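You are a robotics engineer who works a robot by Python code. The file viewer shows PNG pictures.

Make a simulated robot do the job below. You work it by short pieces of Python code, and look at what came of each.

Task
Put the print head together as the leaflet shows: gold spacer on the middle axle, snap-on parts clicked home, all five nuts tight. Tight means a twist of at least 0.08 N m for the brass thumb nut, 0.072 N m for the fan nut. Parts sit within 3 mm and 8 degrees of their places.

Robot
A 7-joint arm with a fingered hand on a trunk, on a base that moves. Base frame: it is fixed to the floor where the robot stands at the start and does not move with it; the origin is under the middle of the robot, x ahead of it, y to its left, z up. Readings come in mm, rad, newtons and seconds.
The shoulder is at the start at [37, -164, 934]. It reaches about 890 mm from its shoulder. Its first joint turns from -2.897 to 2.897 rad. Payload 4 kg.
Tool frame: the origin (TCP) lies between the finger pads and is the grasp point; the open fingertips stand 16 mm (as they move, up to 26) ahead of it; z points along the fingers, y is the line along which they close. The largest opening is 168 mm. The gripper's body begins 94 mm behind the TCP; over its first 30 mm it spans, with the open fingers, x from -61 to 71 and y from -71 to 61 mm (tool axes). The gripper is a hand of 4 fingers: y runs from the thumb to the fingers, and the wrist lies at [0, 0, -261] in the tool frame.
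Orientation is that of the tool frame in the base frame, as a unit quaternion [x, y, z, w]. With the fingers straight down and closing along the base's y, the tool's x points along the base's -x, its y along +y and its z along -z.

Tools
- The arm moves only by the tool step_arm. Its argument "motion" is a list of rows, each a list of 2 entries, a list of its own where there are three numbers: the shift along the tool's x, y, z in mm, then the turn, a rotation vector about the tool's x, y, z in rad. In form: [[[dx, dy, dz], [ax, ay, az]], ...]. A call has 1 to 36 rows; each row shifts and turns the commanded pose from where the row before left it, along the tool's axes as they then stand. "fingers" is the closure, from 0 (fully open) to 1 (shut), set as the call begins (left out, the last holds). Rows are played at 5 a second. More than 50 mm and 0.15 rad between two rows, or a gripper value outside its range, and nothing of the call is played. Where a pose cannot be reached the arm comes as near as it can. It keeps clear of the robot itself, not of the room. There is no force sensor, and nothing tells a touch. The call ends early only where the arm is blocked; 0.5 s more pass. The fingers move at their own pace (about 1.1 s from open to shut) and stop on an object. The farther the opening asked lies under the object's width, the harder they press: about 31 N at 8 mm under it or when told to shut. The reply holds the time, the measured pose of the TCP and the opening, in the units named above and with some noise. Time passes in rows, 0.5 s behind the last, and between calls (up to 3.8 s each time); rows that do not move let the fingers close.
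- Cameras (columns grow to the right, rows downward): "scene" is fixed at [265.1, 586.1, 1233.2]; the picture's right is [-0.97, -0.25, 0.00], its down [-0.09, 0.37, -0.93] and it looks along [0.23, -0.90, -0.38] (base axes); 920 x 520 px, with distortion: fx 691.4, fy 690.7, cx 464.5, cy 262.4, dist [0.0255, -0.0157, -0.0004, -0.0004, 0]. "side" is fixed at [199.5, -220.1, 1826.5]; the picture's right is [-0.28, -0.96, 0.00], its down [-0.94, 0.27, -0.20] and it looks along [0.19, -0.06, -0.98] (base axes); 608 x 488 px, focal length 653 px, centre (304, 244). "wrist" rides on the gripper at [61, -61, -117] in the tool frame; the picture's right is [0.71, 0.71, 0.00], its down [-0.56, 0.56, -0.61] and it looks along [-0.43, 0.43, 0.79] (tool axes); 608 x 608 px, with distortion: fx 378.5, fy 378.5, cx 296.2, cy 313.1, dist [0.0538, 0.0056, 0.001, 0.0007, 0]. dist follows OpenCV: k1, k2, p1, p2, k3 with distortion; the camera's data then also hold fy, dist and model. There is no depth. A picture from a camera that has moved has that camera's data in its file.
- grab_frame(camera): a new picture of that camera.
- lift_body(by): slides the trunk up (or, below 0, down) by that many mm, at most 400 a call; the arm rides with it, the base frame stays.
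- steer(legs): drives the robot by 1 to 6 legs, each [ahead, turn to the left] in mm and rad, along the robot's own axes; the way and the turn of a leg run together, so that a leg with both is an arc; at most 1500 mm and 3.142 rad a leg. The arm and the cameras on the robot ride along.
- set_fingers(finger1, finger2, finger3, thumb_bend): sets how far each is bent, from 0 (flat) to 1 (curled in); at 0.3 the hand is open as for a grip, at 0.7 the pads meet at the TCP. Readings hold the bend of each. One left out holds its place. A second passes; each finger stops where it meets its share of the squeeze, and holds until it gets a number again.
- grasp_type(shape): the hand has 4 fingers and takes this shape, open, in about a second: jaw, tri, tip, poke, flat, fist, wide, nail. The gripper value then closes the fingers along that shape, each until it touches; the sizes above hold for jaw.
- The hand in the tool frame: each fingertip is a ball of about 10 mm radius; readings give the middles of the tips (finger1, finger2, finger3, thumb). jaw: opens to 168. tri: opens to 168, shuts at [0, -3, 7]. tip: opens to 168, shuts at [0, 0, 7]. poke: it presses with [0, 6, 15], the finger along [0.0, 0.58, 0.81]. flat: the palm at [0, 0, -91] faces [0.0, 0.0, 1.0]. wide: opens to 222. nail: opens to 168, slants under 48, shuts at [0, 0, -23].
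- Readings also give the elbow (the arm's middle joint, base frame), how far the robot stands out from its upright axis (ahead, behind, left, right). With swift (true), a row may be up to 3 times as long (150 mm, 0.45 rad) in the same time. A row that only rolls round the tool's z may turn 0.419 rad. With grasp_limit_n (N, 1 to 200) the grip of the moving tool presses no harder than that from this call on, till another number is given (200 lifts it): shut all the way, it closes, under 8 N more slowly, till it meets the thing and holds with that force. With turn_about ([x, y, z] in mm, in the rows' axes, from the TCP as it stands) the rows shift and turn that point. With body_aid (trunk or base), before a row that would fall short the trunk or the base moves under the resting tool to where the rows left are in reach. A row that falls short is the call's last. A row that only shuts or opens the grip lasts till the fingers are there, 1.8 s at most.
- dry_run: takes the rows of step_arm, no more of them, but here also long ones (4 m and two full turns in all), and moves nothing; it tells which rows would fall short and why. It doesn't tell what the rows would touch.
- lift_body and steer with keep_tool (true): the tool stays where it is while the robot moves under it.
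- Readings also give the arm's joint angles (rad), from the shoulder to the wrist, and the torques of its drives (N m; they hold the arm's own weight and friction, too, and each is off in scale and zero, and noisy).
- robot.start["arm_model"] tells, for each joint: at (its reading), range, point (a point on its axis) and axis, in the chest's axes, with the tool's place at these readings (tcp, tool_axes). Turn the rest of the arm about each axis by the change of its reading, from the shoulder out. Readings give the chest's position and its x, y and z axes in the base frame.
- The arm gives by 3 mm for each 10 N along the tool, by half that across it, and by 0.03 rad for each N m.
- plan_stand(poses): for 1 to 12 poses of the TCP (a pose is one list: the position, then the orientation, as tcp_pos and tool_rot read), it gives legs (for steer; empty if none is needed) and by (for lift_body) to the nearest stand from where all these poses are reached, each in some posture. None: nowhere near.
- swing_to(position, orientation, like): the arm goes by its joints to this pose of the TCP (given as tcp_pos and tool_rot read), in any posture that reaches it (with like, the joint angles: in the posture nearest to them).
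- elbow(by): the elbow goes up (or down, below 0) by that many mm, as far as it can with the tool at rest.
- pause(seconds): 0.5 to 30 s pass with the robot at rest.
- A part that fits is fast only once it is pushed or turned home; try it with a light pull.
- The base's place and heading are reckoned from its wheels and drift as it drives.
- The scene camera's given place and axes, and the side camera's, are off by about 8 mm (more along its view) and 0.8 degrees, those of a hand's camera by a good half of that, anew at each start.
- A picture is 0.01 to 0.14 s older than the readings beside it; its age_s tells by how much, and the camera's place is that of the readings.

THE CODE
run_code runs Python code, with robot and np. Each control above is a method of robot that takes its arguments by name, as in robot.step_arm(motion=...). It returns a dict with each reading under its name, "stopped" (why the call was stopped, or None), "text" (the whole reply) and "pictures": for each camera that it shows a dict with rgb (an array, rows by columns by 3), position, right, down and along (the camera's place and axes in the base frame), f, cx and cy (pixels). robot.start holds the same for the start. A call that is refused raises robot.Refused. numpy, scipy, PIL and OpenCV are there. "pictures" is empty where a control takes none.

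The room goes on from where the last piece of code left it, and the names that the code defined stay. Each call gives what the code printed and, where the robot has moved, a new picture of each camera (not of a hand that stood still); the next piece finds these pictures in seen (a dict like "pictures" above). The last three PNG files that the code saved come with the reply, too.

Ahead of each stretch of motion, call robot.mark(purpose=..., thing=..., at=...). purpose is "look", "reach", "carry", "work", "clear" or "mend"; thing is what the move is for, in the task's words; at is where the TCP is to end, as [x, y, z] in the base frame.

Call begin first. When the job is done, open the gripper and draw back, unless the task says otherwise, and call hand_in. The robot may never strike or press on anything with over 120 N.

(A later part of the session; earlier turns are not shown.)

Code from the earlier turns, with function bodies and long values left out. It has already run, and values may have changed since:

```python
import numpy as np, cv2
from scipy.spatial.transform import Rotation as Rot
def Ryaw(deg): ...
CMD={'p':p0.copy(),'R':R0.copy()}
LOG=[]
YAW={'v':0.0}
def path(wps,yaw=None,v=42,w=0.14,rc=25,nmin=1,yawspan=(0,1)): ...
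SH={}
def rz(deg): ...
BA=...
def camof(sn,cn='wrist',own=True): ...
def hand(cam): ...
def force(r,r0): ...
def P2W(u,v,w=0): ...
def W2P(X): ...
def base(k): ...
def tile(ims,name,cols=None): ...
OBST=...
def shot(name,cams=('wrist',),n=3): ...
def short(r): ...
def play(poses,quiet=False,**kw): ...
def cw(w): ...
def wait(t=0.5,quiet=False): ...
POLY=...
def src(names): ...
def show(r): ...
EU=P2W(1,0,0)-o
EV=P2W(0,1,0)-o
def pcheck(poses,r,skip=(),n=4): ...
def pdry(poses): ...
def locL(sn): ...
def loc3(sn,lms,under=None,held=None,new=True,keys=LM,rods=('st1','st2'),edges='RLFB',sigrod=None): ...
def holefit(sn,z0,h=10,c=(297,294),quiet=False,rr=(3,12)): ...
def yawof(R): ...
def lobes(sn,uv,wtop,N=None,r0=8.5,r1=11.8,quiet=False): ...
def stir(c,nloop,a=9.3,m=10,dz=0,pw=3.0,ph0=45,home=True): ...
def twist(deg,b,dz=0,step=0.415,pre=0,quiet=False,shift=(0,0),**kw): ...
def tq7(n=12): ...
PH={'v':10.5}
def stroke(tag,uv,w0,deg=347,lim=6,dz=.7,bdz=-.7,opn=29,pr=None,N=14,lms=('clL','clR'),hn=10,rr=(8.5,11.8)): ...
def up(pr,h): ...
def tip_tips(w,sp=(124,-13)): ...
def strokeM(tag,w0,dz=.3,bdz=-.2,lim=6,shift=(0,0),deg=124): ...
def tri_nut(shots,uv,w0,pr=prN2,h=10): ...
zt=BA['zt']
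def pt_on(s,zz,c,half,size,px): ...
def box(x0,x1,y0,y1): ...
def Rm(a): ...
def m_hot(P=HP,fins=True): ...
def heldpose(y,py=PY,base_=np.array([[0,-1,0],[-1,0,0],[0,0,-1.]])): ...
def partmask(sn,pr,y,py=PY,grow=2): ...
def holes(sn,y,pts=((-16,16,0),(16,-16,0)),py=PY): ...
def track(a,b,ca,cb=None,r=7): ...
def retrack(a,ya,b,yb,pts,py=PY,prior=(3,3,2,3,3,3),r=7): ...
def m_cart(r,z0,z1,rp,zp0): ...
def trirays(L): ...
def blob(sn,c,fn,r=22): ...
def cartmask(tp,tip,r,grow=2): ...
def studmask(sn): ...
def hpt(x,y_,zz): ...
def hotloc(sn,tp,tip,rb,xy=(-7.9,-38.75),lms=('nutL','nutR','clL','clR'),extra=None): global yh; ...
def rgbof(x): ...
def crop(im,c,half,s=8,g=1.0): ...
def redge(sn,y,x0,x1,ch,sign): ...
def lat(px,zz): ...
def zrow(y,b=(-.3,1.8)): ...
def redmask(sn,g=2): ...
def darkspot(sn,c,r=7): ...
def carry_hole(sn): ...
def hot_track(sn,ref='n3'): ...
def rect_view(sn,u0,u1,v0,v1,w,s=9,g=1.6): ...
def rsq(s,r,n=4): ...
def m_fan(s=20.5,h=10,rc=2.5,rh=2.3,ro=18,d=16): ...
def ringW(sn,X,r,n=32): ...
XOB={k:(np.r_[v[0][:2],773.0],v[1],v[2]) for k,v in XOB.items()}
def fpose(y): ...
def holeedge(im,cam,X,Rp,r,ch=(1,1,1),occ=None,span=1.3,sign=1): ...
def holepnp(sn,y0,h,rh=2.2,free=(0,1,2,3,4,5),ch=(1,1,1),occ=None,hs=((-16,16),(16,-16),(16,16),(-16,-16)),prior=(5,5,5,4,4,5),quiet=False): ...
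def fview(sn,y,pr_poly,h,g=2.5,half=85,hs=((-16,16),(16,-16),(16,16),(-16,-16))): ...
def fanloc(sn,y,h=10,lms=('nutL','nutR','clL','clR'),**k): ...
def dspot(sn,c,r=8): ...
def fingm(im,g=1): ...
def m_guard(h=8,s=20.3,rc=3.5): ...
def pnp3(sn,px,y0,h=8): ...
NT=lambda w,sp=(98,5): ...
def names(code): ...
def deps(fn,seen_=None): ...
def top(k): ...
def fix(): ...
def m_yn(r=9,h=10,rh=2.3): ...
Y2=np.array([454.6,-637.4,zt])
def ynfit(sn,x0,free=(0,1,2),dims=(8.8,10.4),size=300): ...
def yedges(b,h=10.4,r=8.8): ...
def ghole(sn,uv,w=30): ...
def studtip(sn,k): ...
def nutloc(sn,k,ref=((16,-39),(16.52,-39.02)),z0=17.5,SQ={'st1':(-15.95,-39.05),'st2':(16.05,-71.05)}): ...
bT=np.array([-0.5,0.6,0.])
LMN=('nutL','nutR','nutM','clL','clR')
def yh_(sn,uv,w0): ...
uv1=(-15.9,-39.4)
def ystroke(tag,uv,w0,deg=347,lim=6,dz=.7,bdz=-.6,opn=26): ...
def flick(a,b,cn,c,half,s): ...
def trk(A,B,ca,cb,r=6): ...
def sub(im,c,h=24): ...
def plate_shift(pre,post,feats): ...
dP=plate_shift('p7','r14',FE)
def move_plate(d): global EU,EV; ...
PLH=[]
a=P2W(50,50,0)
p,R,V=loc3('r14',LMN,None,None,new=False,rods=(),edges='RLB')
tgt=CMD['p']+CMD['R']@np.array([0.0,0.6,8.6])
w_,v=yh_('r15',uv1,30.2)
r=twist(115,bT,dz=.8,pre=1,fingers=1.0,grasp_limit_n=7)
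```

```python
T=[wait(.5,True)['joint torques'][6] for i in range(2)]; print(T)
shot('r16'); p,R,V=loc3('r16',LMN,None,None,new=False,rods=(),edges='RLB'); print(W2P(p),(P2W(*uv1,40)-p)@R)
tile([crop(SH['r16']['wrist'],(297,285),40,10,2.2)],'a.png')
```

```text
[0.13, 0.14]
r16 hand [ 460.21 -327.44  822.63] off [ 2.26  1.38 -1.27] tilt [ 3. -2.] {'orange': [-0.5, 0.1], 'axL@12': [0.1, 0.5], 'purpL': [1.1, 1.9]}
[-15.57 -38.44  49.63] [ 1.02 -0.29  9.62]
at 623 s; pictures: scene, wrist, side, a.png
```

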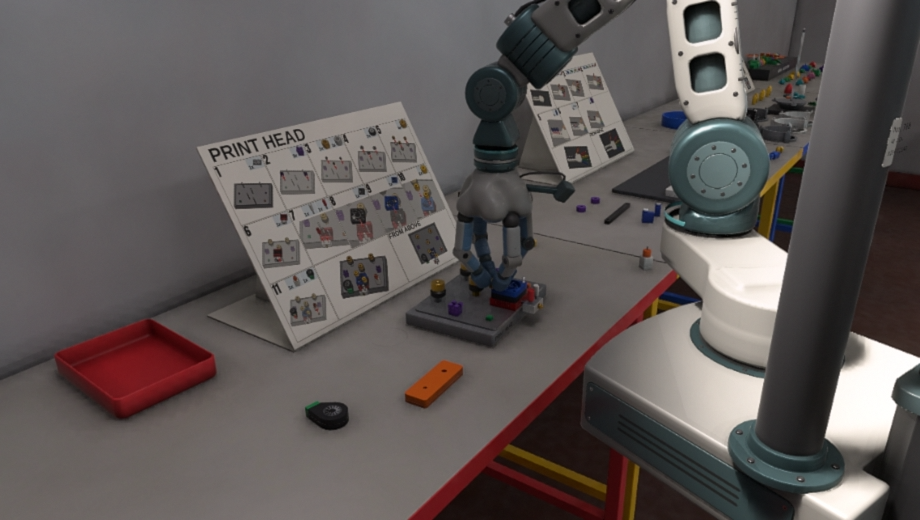

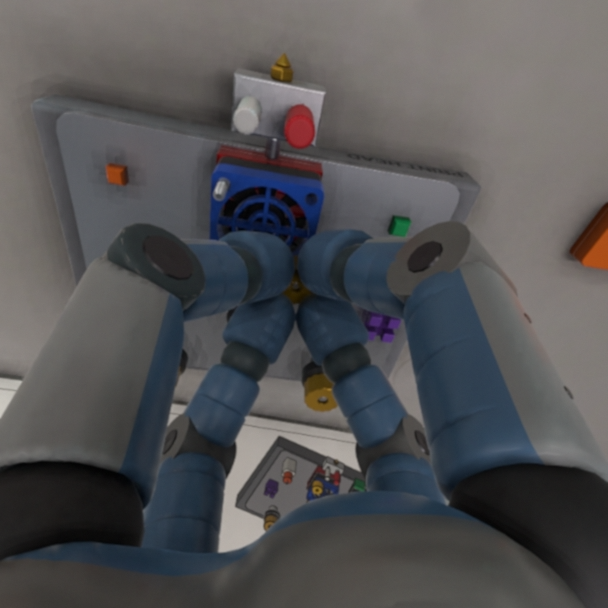

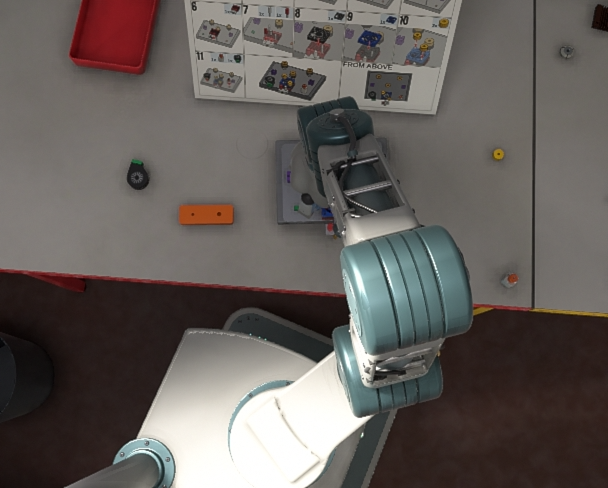

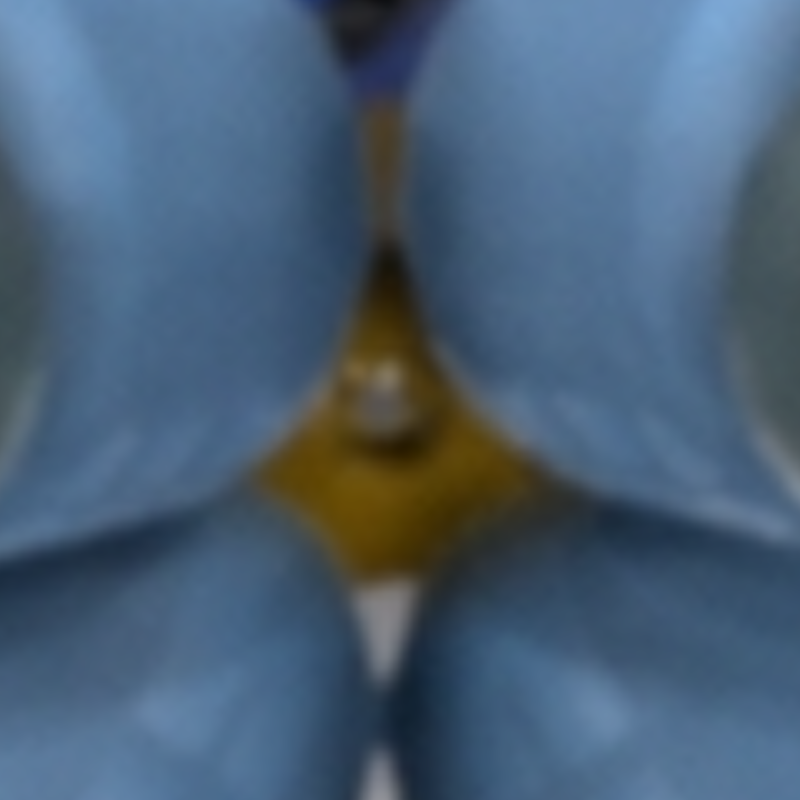

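```python
XOB['yn1M']=(P2W(*uv1,0),9,40.7)
yw=5; tgt=Y2+[0,0,28]-np.array([0.8,1.0,-1.0])-Ryaw(yw)@np.array([0,1.2,0])
poses,y1=path([CMD['p']+[0,0,28],[tgt[0],tgt[1]+45,CMD['p'][2]+22],tgt+[0,0,16],tgt],yaw=yw,rc=24,yawspan=(.1,.8))
poses=[(CMD['p'].copy(),CMD['R'])]+poses
print(tgt,len(poses),pcheck(poses[2:],24.5,n=4)); print([ W2P(p).round().tolist() for p,R in poses[:6]])
robot.mark(purpose='reach',thing='fan nut',at=[float(v) for v in tgt-[0,0,11]])
print(pdry(poses))
r=play(poses,fingers=cw(29),grasp_limit_n=30); YAW['v']=y1
shot('s1',('wrist','scene','side'))
p,R=hand(camof('s1')); zz=p[2]-zt; print('table z',zz)
y,v=ynfit('s1',[0,1.2,zz,0,0],free=(0,1))
tile([crop(SH['s1']['wrist'],(297,280),60,5,1.6),v,crop(SH['s1']['scene'],(515,295),36,8.3,1.4)],'a.png')
```

```text
[ 453.9  -639.6   777.47] 13 [(4.5, 'yn1M'), (6.2, 'st2'), (7.6, 'yn2'), (8.9, 'fanM')]
[[-14.0, -40.0, 51.0], [-14.0, -40.0, 65.0], [7.0, -35.0, 78.0], [42.0, -26.0, 78.0], [77.0, -18.0, 77.0], [112.0, -9.0, 76.0]]
every row is in reach
t 626.4 stopped None tcp [ 453.8 -640.6  777.8] d [-0.1 -1.   0.3] w 31.7 bend [0.63, 0.63, 0.63, 0.62] 
   tips [[23.8, 0.0, 6.8], [0.5, 23.5, 5.4], [-23.8, -0.1, 6.1], [0.5, -24.6, 5.9]] tq [0.99, -0.12, -15.16, -5.38, 0.1, -0.18, -0.01]
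table z 29.033358984868187
s1 nut base [ 0.29  1.7  29.03  0.    0.  ] rms 5.0
at 626 s; pictures: scene, wrist, side, a.png
```

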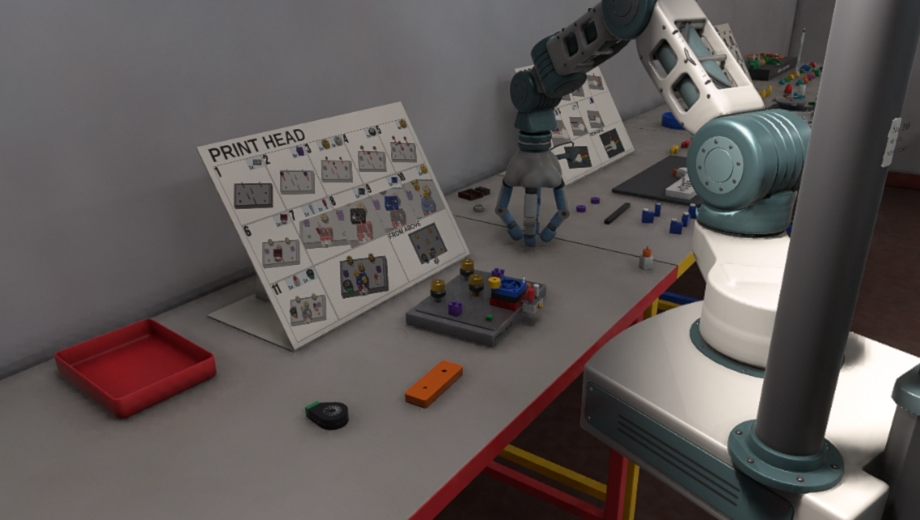

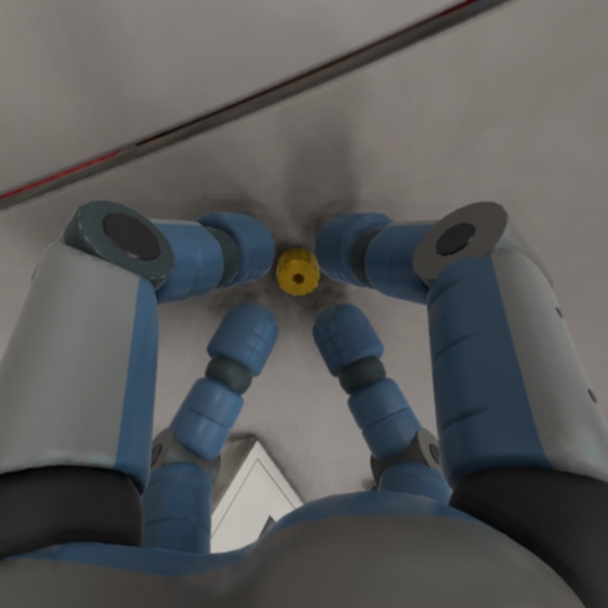

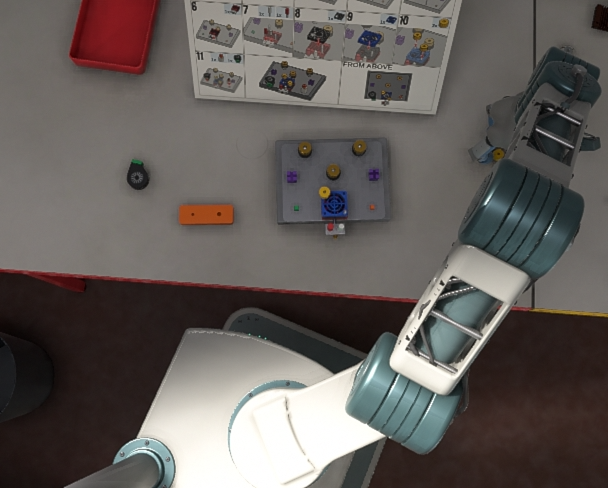

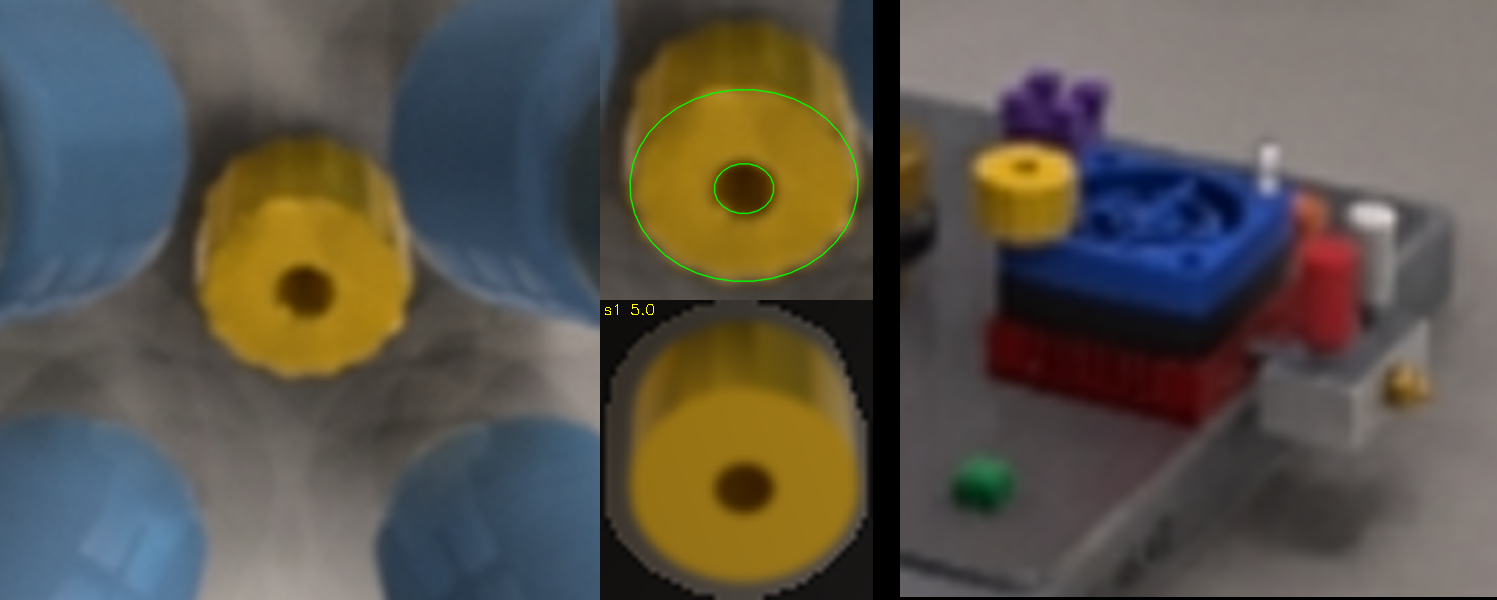

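```python
r0=LOG[-1]['r']
tgt=CMD['p']+CMD['R']@np.array([0.8,0.4,12.6])
r=play([(CMD['p']+(tgt-CMD['p'])*a,CMD['R']) for a in (.35,.7,.9,1)]); print(force(r,r0))
shot('s2'); p,R=hand(camof('s2')); zz=p[2]-zt; print('table z',zz); y,v=ynfit('s2',[0,1.2,zz,0,0],free=(0,1))
assert np.hypot(y[0],y[1]-1.2)<2 and zz<19
R=CMD['R']; p0=CMD['p']+[0,0,0.3]
poses=[(p0,R)]*4+[(p0+[0,.15*d,d],R) for d in (2,6,13,19,22)]
robot.mark(purpose='carry',thing='fan nut',at=[float(v) for v in poses[-1][0]])
r=play(poses,fingers=1.0,grasp_limit_n=5)
shot('s3'); bY=holefit('s3',17.5,h=10.4); print(yedges(bY))
tile([crop(SH[k]['wrist'],(297,285),50,8,1.6) for k in ('r3','s3')],'a.png')
```

```text
t 627.7 stopped None tcp [ 454.4 -639.4  767.4] d [ 1.3 -0.1  2.5] w 31.5 bend [0.63, 0.63, 0.63, 0.62] 
   tips [[24.1, 0.3, 5.9], [0.7, 22.2, 5.5], [-23.8, -0.1, 6.1], [0.5, -24.6, 5.9]] tq [0.71, 0.51, -12.88, -4.34, 0.13, -0.15, 0.01]
[-0.22  0.61  5.43]
table z 16.763149821856018
s2 nut base [ 0.09 -0.65 16.76  0.    0.  ] rms 5.9
t 630.7 stopped None tcp [ 452.3 -637.8  787.1] d [-0.8 -1.8 -0.1] w 16.6 bend [0.67, 0.68, 0.67, 0.65] 
   tips [[15.9, 0.4, 6.5], [0.2, 15.5, 6.4], [-16.0, -0.5, 6.5], [-0.4, -17.7, 5.4]] tq [0.62, 0.06, -14.35, -5.48, -0.01, -0.04, -0.01]
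s3 bore px [293.71 291.9 ] xy,r [-0.18 -0.28  2.29] mad 0.13
[np.float64(259.0), np.float64(273.0), np.float64(309.5)]
at 631 s; pictures: scene, wrist, side, a.png
```

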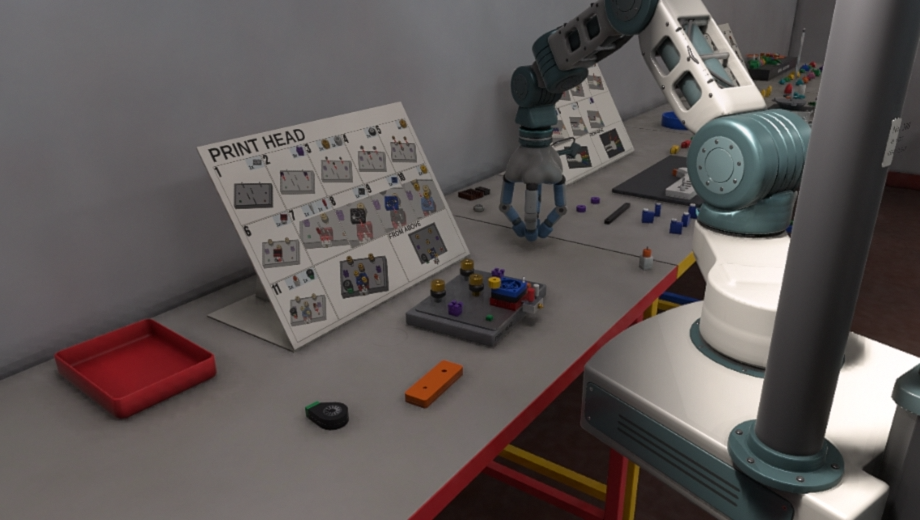

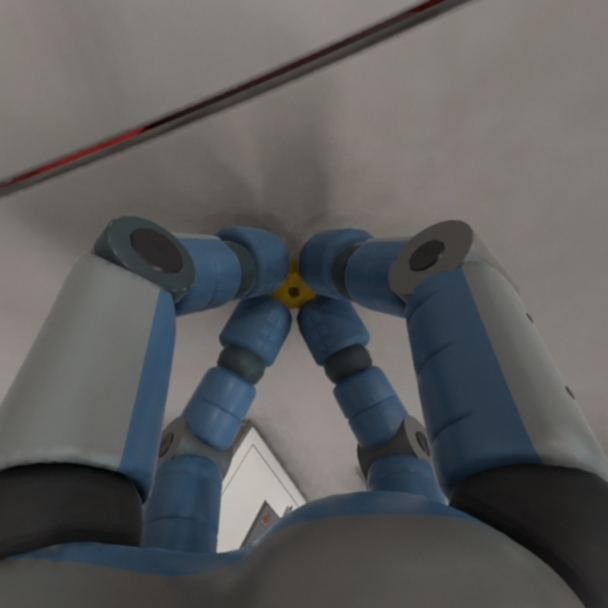

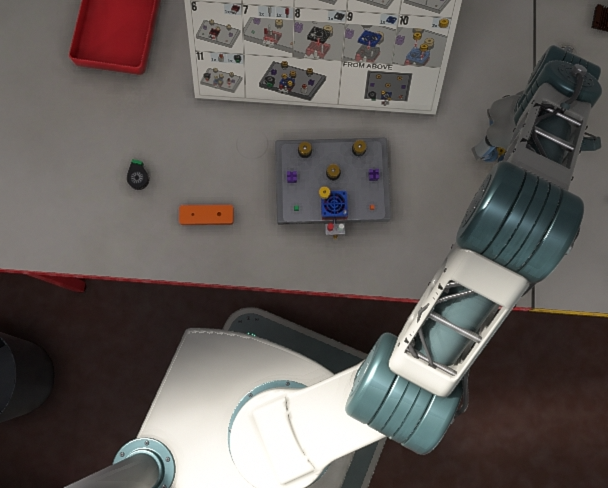

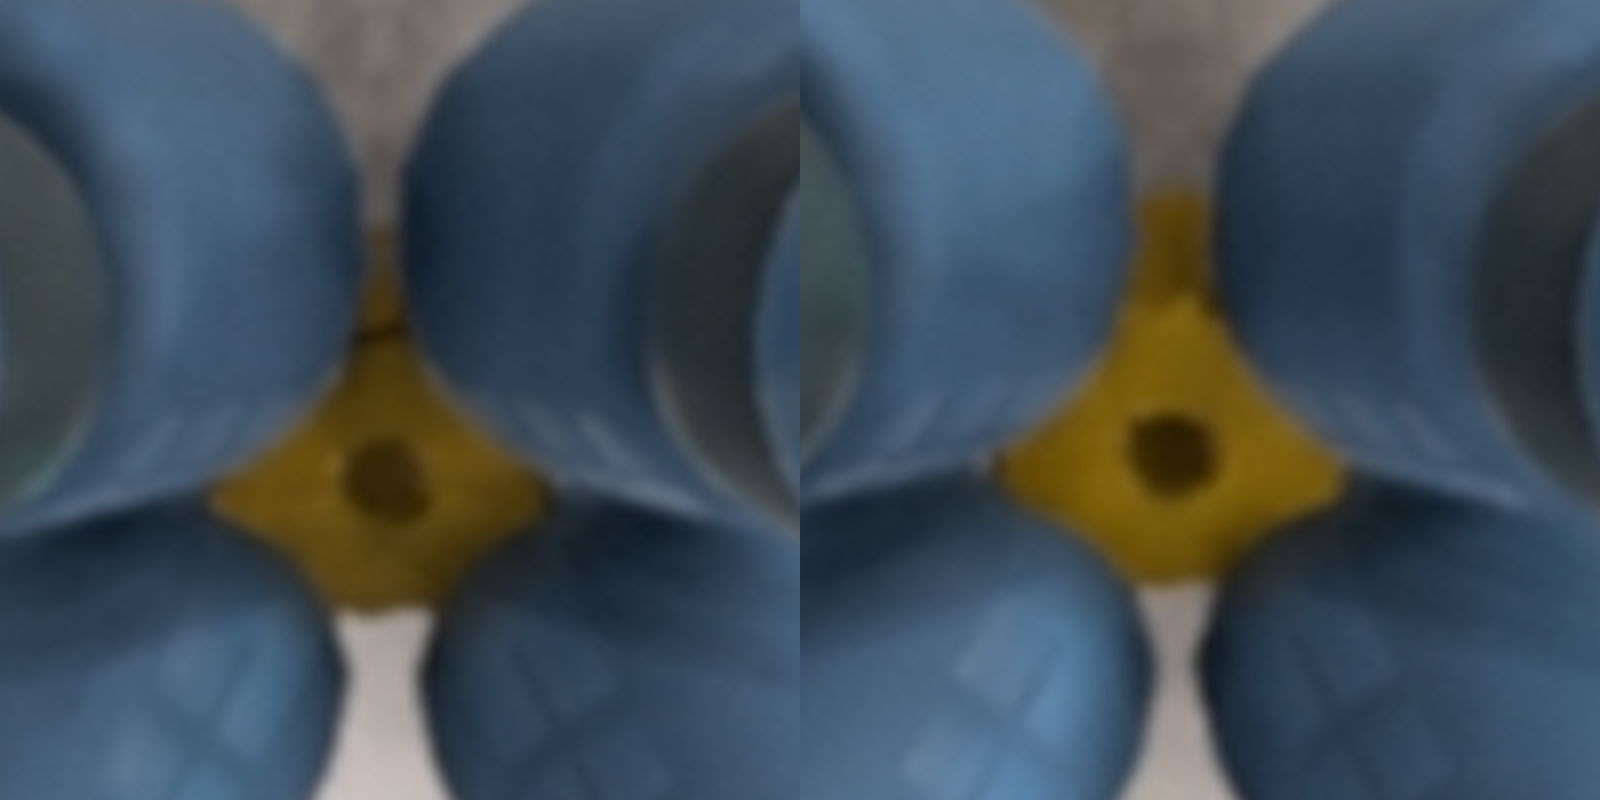

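```python
OBST.pop('yn2',None); uv2=(16.1,-71.2)
yw=59; Rt=Ryaw(yw); H=P2W(*uv2,43.8); tgt=H-Rt@bY-np.array([0.6,1.2,-2.3])
poses,y1=path([[CMD['p'][0]-4,CMD['p'][1]+30,tgt[2]+10],tgt+[0,0,12],tgt],yaw=yw,rc=22,yawspan=(.15,.9))
print(tgt,len(poses),pcheck(poses,16.5,n=4)); print([ (W2P(p+R@bY)).round().tolist() for p,R in poses])
print(pdry(poses))
robot.mark(purpose='carry',thing='fan nut',at=[float(v) for v in tgt])
r=play(poses); YAW['v']=y1; print(r['joint angles'])
shot('s4'); bY=holefit('s4',17.5,h=10.4,c=(294,292))
p,R,V=loc3('s4',LMN,None,None,new=False,rods=(),edges='RLB'); print('nut base',W2P(p+R@bY)); print(ghole('s4',(16,-39)))
tile([crop(SH['s4']['wrist'],(297,270),100,4,1.6)]+V,'a.png')
```

```text
[ 419.46 -350.82  836.6 ] 11 [(8.7, 'whiteM'), (9.5, 'st2'), (12.5, 'fanM'), (15.6, 'yn1M')]
[[279.0, 32.0, 9.0], [267.0, 27.0, 35.0], [242.0, 17.0, 56.0], [208.0, 4.0, 57.0], [175.0, -9.0, 57.0], [142.0, -23.0, 57.0], [108.0, -36.0, 57.0], [75.0, -49.0, 58.0], [42.0, -62.0, 58.0], [20.0, -71.0, 57.0], [17.0, -71.0, 46.0]]
every row is in reach
t 633.3 stopped None tcp [ 418.8 -350.9  835.2] d [-0.7 -0.1 -1.4] w 16.6 bend [0.67, 0.68, 0.67, 0.65] 
   tips [[15.9, 0.4, 6.5], [0.2, 15.5, 6.4], [-16.0, -0.5, 6.5], [-0.4, -17.7, 5.4]] tq [0.86, 0.51, -7.97, -5.3, -0.02, -0.05, -0.05]
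[0.78, -1.398, 0.073, 2.274, 0.01, 0.794, -2.67]
s4 bore px [293.18 291.72] xy,r [-0.26 -0.49  2.25] mad 0.05
s4 hand [ 420.45 -347.36  834.3 ] off [ 0.99  3.46 -2.3 ] tilt [-4. -6.] {'orange': [0.3, -0.4], 'green': [-0.7, -0.2], 'axL@12': [-0.2, -0.1], 'axR@12': [0.3, -0.9], 'axM@12': [1.2, 1.0], 'purpR': [1.1, 0.5]}
nut base [ 13.91 -71.21  43.8 ]
(array([ 16.3, -39.5]), np.float64(1.76), 18)
at 633 s; pictures: scene, wrist, side, a.png
```

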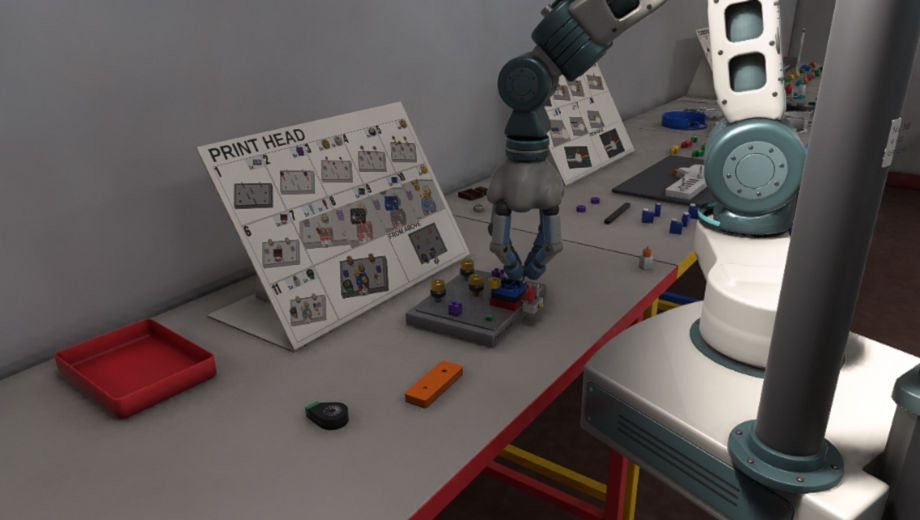

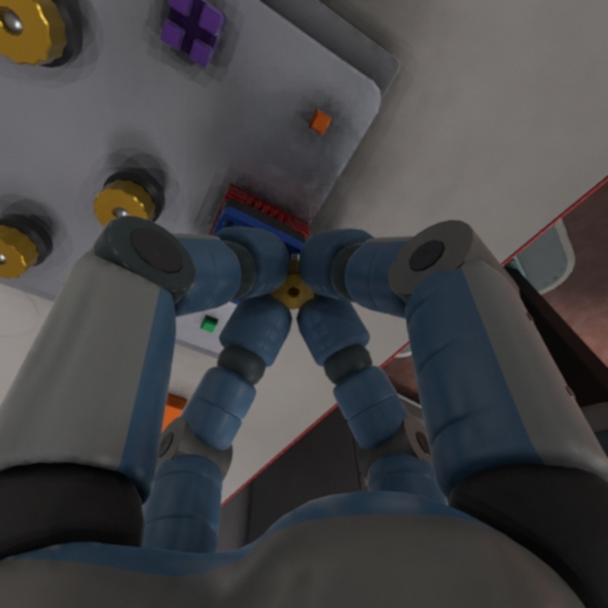

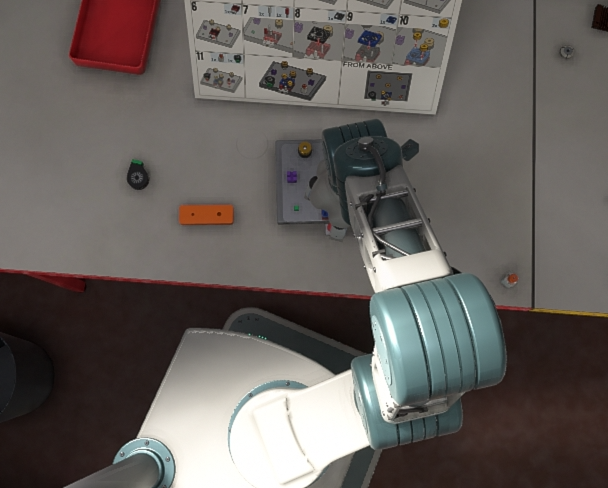

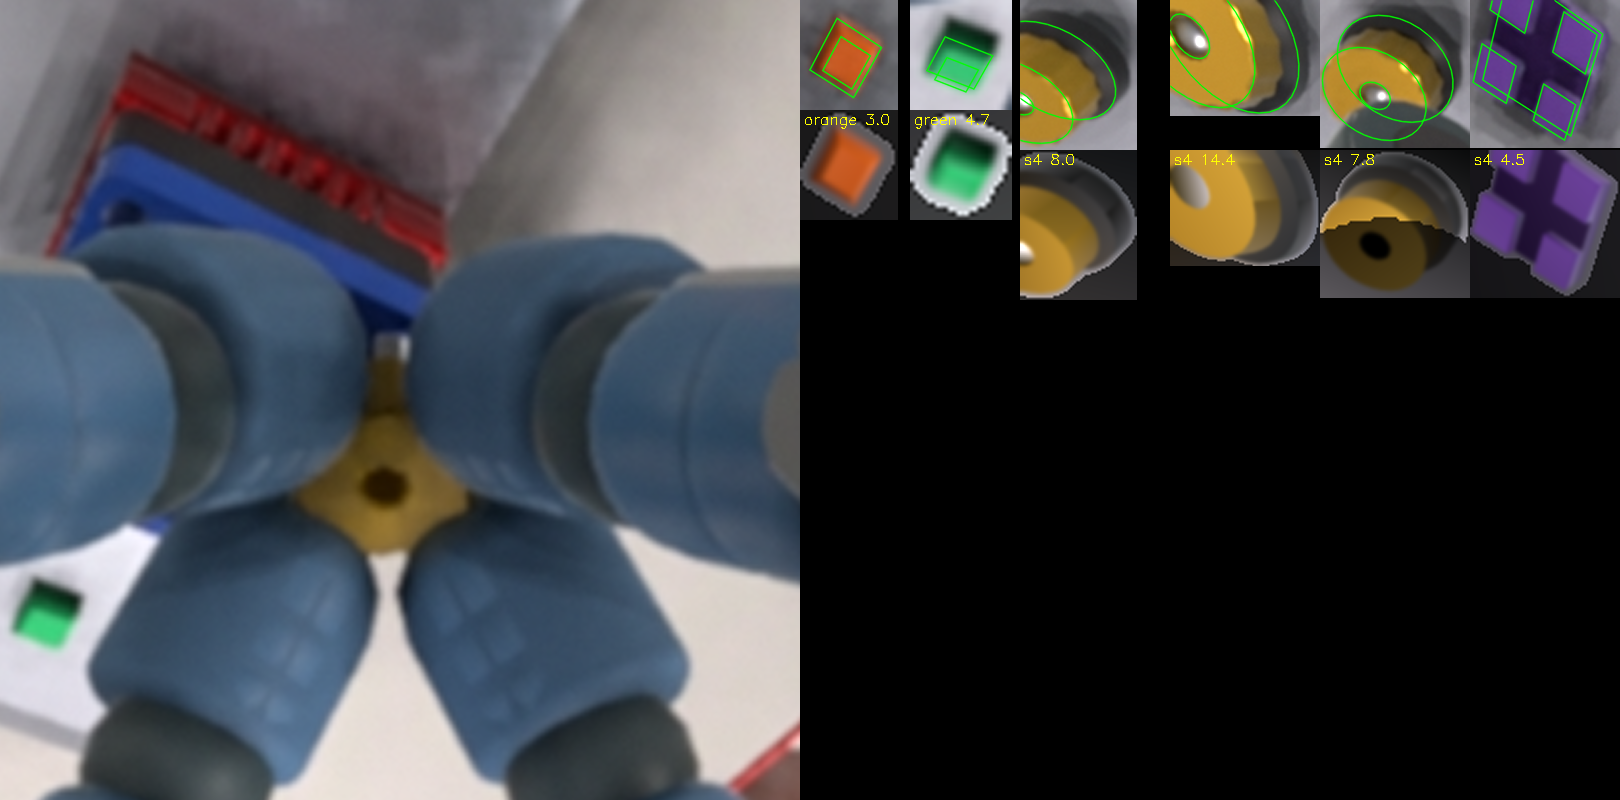

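```python
def nutloc2(sn,uv,c=(293,292)):
    b=holefit(sn,17.5,h=10.4,c=c); p,R,V=loc3(sn,LMN,None,None,new=False,rods=(),edges='RLB'); N=W2P(p+R@b); e=np.array(uv)-N[:2]
    print('nut base',N.round(2),'need',(e[0]*EU[:2]+e[1]*EV[:2]).round(2)); return b,N,e
r0=LOG[-1]['r']; uv2=(16.1,-71.3)
tgt=CMD['p']+np.array([-0.7,-1.5,-2.0]); robot.mark(purpose='work',thing='fan nut',at=[float(v) for v in tgt-[0,0,8]])
r=play([(CMD['p']+(tgt-CMD['p'])*a,CMD['R']) for a in (.6,1)])
shot('s5'); bY,N,e=nutloc2('s5',uv2)
```

```text
t 633.9 stopped None tcp [ 419.3 -352.3  834. ] d [ 0.5  0.  -0.6] w 16.6 bend [0.67, 0.68, 0.67, 0.65] 
   tips [[15.9, 0.4, 6.5], [0.2, 15.5, 6.4], [-16.0, -0.5, 6.5], [-0.4, -17.7, 5.4]] tq [0.84, 0.19, -7.75, -4.98, 0.03, -0.14, -0.04]
s5 bore px [293.23 291.85] xy,r [-0.29 -0.43  2.29] mad 0.06
s5 hand [ 419.88 -349.73  832.12] off [ 1.12  2.59 -2.49] tilt [-2. -5.] {'orange': [0.4, -0.4], 'green': [-0.5, -0.2], 'axL@12': [-0.3, -0.1], 'axR@12': [0.3, -0.9], 'purpR': [1.3, 0.8]}
nut base [ 16.29 -71.18  41.61] need [-0.07  0.21]
at 634 s; pictures: scene, wrist, side
```

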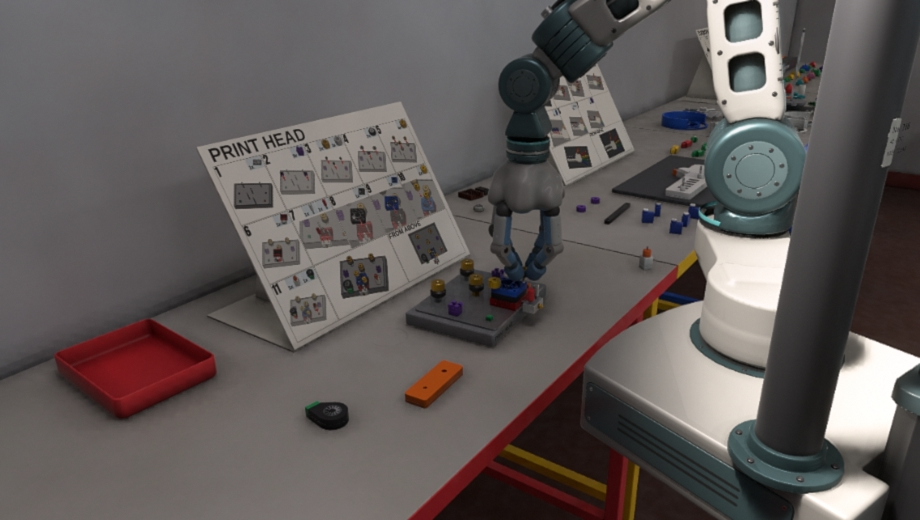

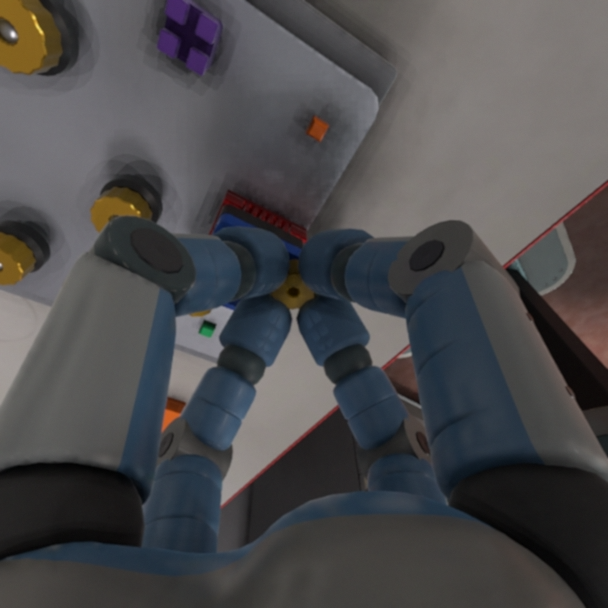

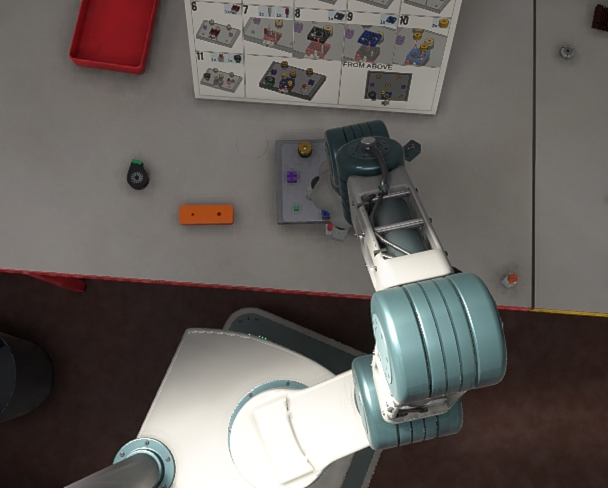

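```python
p0=CMD['p']+np.array([0.0,0.3,0])
r=play([(p0-[0,0,d],CMD['R']) for d in (.6,1.4,2.4,3.6,5.2,7,8.4)]); print(force(r,r0))
shot('s6'); bY2,N,e=nutloc2('s6',uv2)
tile([crop(SH[k]['wrist'],(297,285),40,10,2.0) for k in ('s5','s6')],'a.png')
```

```text
t 635.7 stopped None tcp [ 419.7 -351.9  824.8] d [ 0.9  0.1 -1.4] w 16.5 bend [0.67, 0.67, 0.67, 0.65] 
   tips [[15.9, 0.4, 6.5], [0.2, 15.5, 6.4], [-16.0, -0.5, 6.5], [-0.4, -17.7, 5.4]] tq [0.17, 0.69, -8.54, -6.25, 0.34, -0.69, -0.05]
[-2.54  0.46  0.14]
s6 bore px [294.04 292.29] xy,r [-0.22 -0.06  2.2 ] mad 0.07
s6 hand [ 420.21 -349.66  823.6 ] off [ 1.45  2.36 -2.6 ] tilt [-3. -4.] {'orange': [0.2, 0.6], 'green': [-0.7, -0.6], 'axL@12': [-0.4, 0.0], 'axR@12': [-0.0, -1.0], 'purpR': [1.2, 0.4]}
nut base [ 16.09 -71.28  33.09] need [-0.02 -0.01]
at 636 s; pictures: scene, wrist, side, a.png
```

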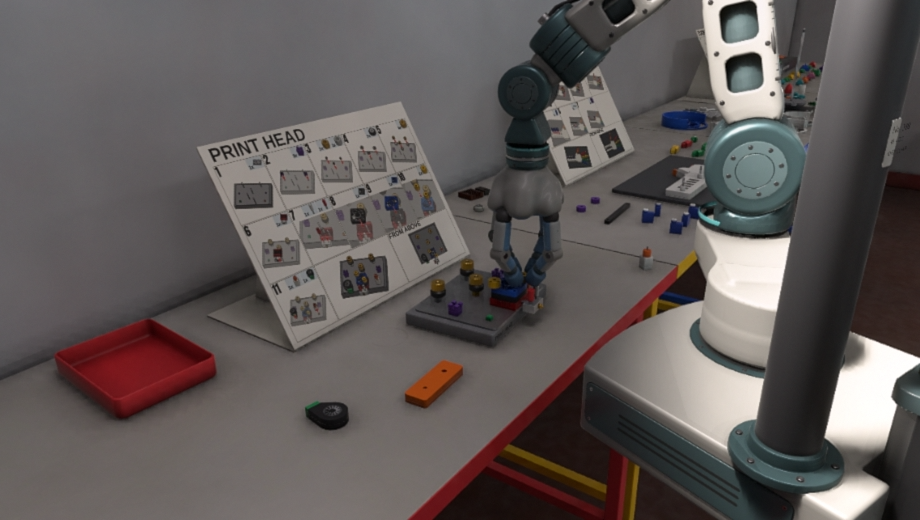

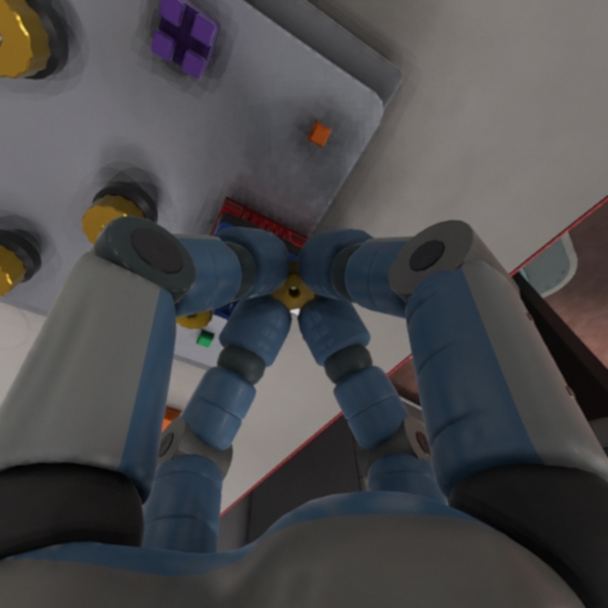

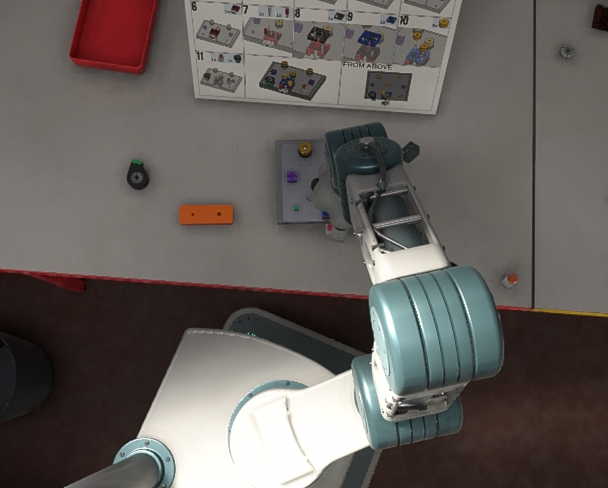

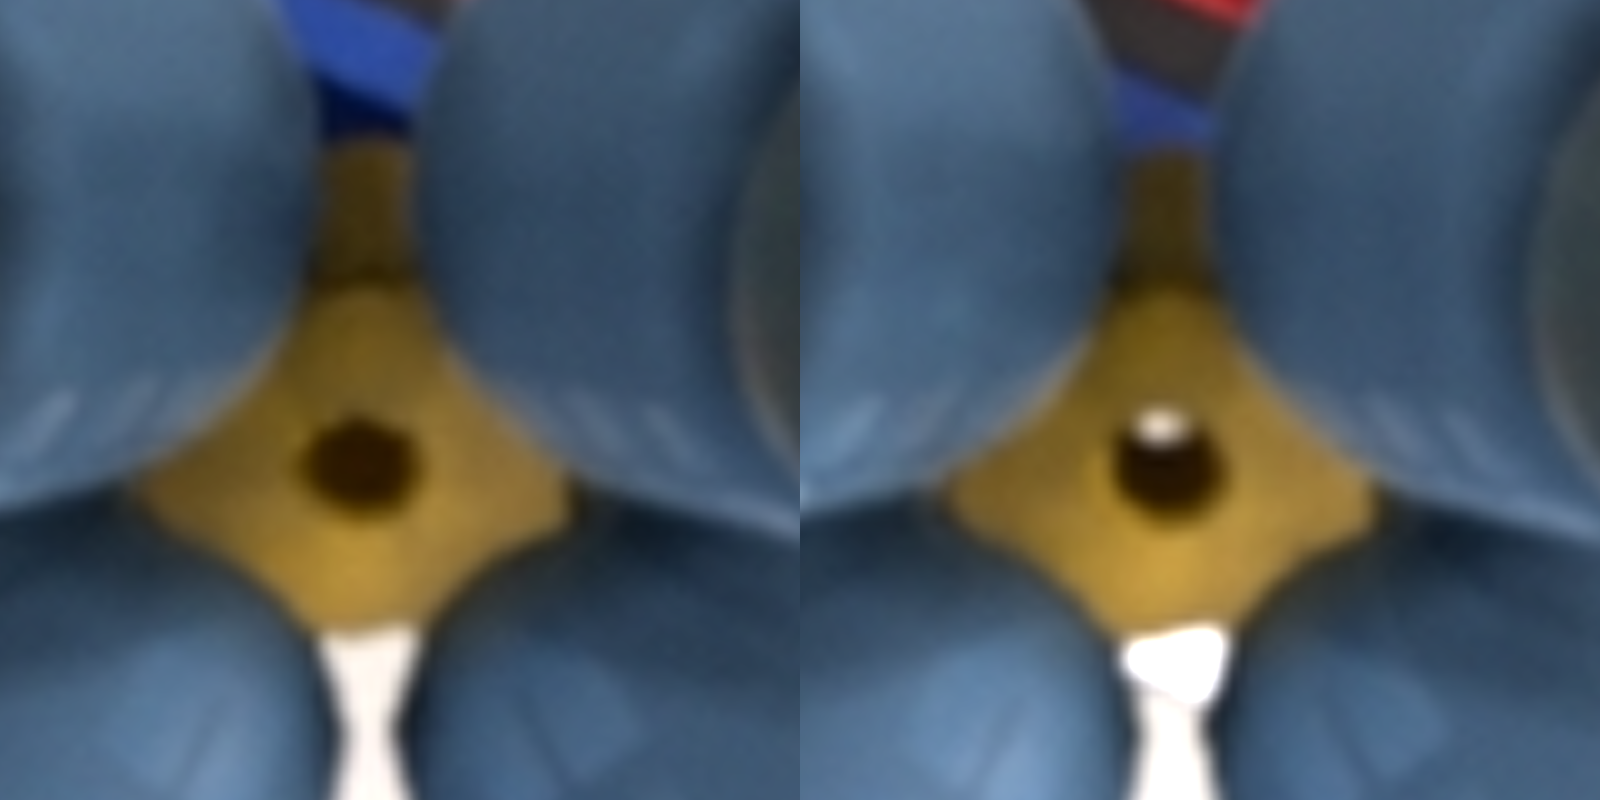

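```python
def back(deg,up_,down,shift=(0,0),b=(0,0,0),step=.415,**kw):
    "open, lift, roll back by deg about b, sink again; shift is in base x,y"
    tot=-np.radians(deg); n=1; ab=[float(b[0]),float(b[1]),0.]
    while True:
        sp=np.minimum(1,np.minimum(np.arange(1,n+1)/1.6,np.arange(n,0,-1)/1.6)); f=sp/sp.sum()
        if abs(tot)*f.max()<=step: break
        n+=1
    Z=[0.,0.,0.]; rows=[[Z,Z],[[0.,0.,-float(up_)],Z]]; a0=0
    for a in f:
        s_=Ryaw(YAW['v']+deg*a0).T@np.array([shift[0],shift[1],0])*a; rows.append([[float(v) for v in s_],[0.,0.,float(tot*a)]]); a0+=a
    rows+=[[[0.,0.,float(down*.4)],Z],[[0.,0.,float(down*.6)],Z]]
    r=robot.step_arm(motion=rows,turn_about=ab,**kw)
    C=CMD['p']+CMD['R']@np.array(ab); YAW['v']+=deg; CMD['R']=Ryaw(YAW['v']); CMD['p']=C-CMD['R']@np.array(ab)+[shift[0],shift[1],up_-down]
    LOG.append({'cmd':(CMD['p'].copy(),CMD['R'].copy()),'r':{k:v for k,v in r.items() if k!='pictures'}})
    if short(r): show(r); raise RuntimeError('fell short')
    print('t',r['time_s'],'yaw',YAW['v'],'d',np.round(np.array(r['tcp_pos'])-CMD['p'],1),'w',r['grip_width'],'tq',r['joint torques']); return r
b2=np.array([0,-1.0,0]); robot.mark(purpose='work',thing='fan nut',at=[float(v) for v in CMD['p']-[0,0,2]])
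r=twist(330,b2,dz=1.5,shift=(-.4,0),fingers=1.0,grasp_limit_n=6); print(r['joint torques'])
shot('s7'); p,R,V=loc3('s7',LMN,None,None,new=False,rods=(),edges='RLB'); print('tcp',W2P(p),'nut base if unmoved',W2P(p+R@[-.25,-.3,17.5]))
tile([crop(SH[k]['wrist'],(297,300),70,6,1.8) for k in ('s6','s7')],'a.png')
```

```text
t 639.2 yaw -271 q7 3.025 d [ 1.5 -0.9 -1.6] w 16.5 tq7 0.03
[0.94, 0.35, -5.75, -4.78, -0.35, -0.4, 0.03]
s7 hand [ 419.79 -349.77  822.35] off [ 1.57  2.75 -2.35] tilt [ 2. -9.] {'orange': [0.5, -0.2], 'axM@12': [0.4, -0.2], 'purpL': [-1.0, -0.7]}
tcp [ 16.41 -71.74  49.35] nut base if unmoved [ 16.23 -71.44  31.85]
at 639 s; pictures: scene, wrist, side, a.png
```

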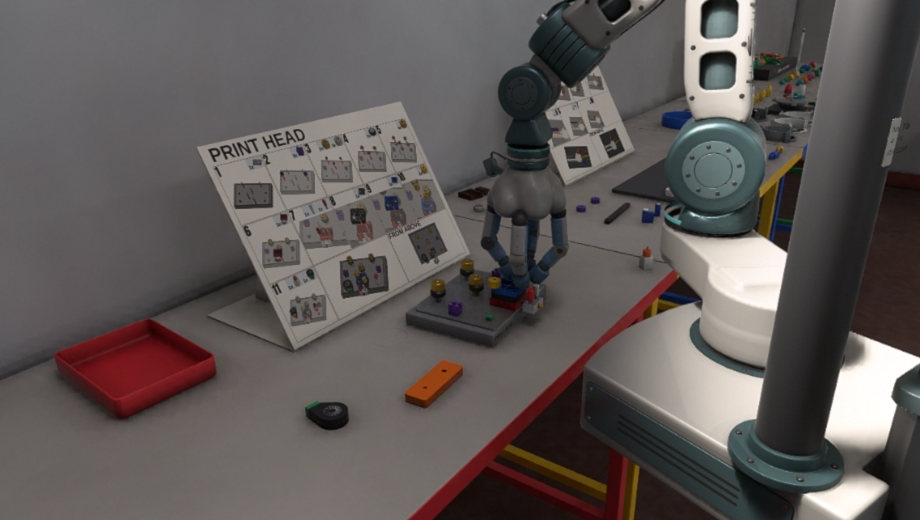

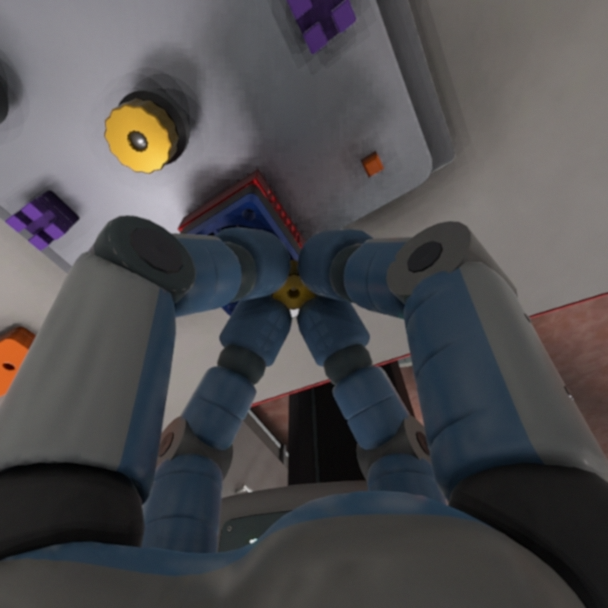

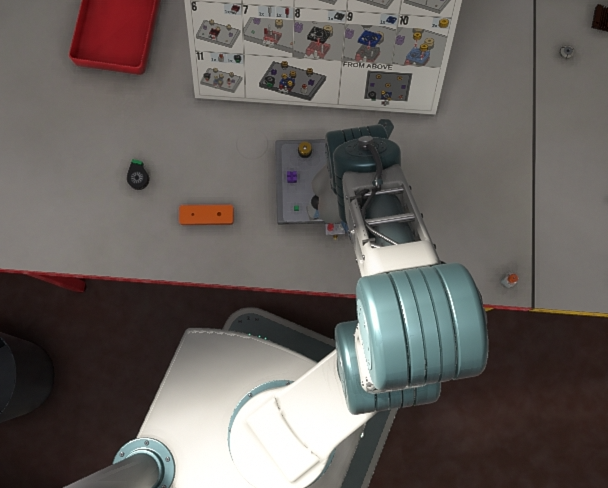

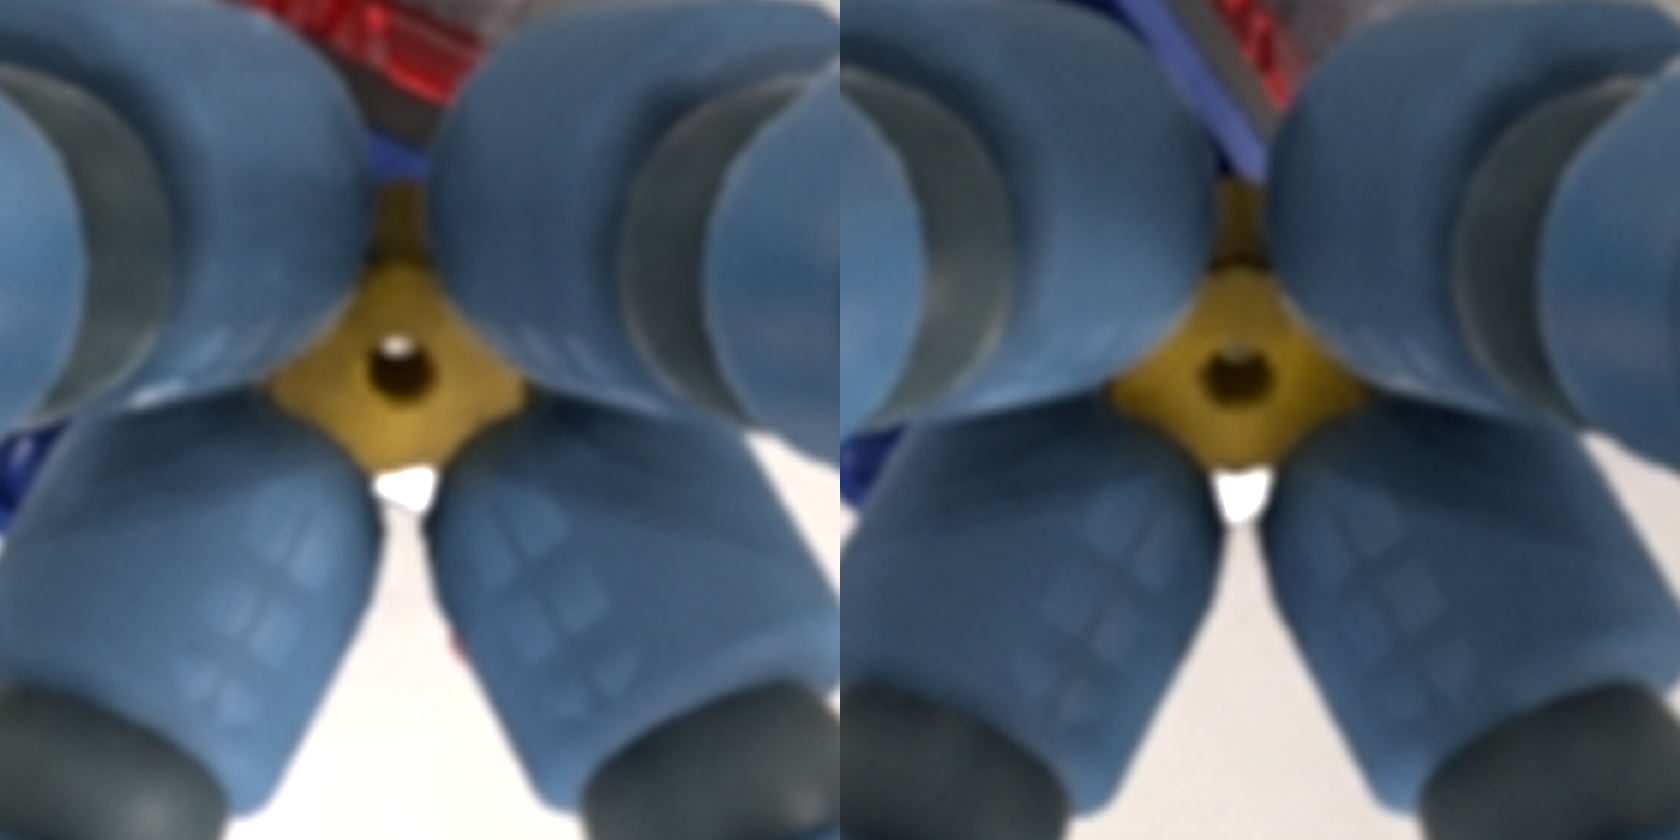

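```python
r=back(300,5.5,4.8,shift=(.7,0),fingers=cw(24),grasp_limit_n=30)
shot('s8',('wrist','scene')); w_,v=yh_('s8',uv2,32.2); PH['v']=lobes('s8',uv2,w_+10.4,N=14,r0=7.3,r1=10.5)
tile([crop(SH['s8']['wrist'],(310,280),100,4,1.6),v],'a.png')
```

```text
t 643.7 yaw 29 d [ 1.   0.9 -0.5] w 24.1 tq [0.35, 0.01, -8.04, -4.63, 0.12, -0.13, 0.03]
s8 nut base 32.40 tcp w 49.57 cmd w 52.40 stud in hand [0.44 0.7  9.16]
s8 lobes 14 amp 0.11 phase 6.1 r,du,dv [ 8.48 -0.21  0.28] n 180
at 644 s; pictures: scene, wrist, side, a.png
```

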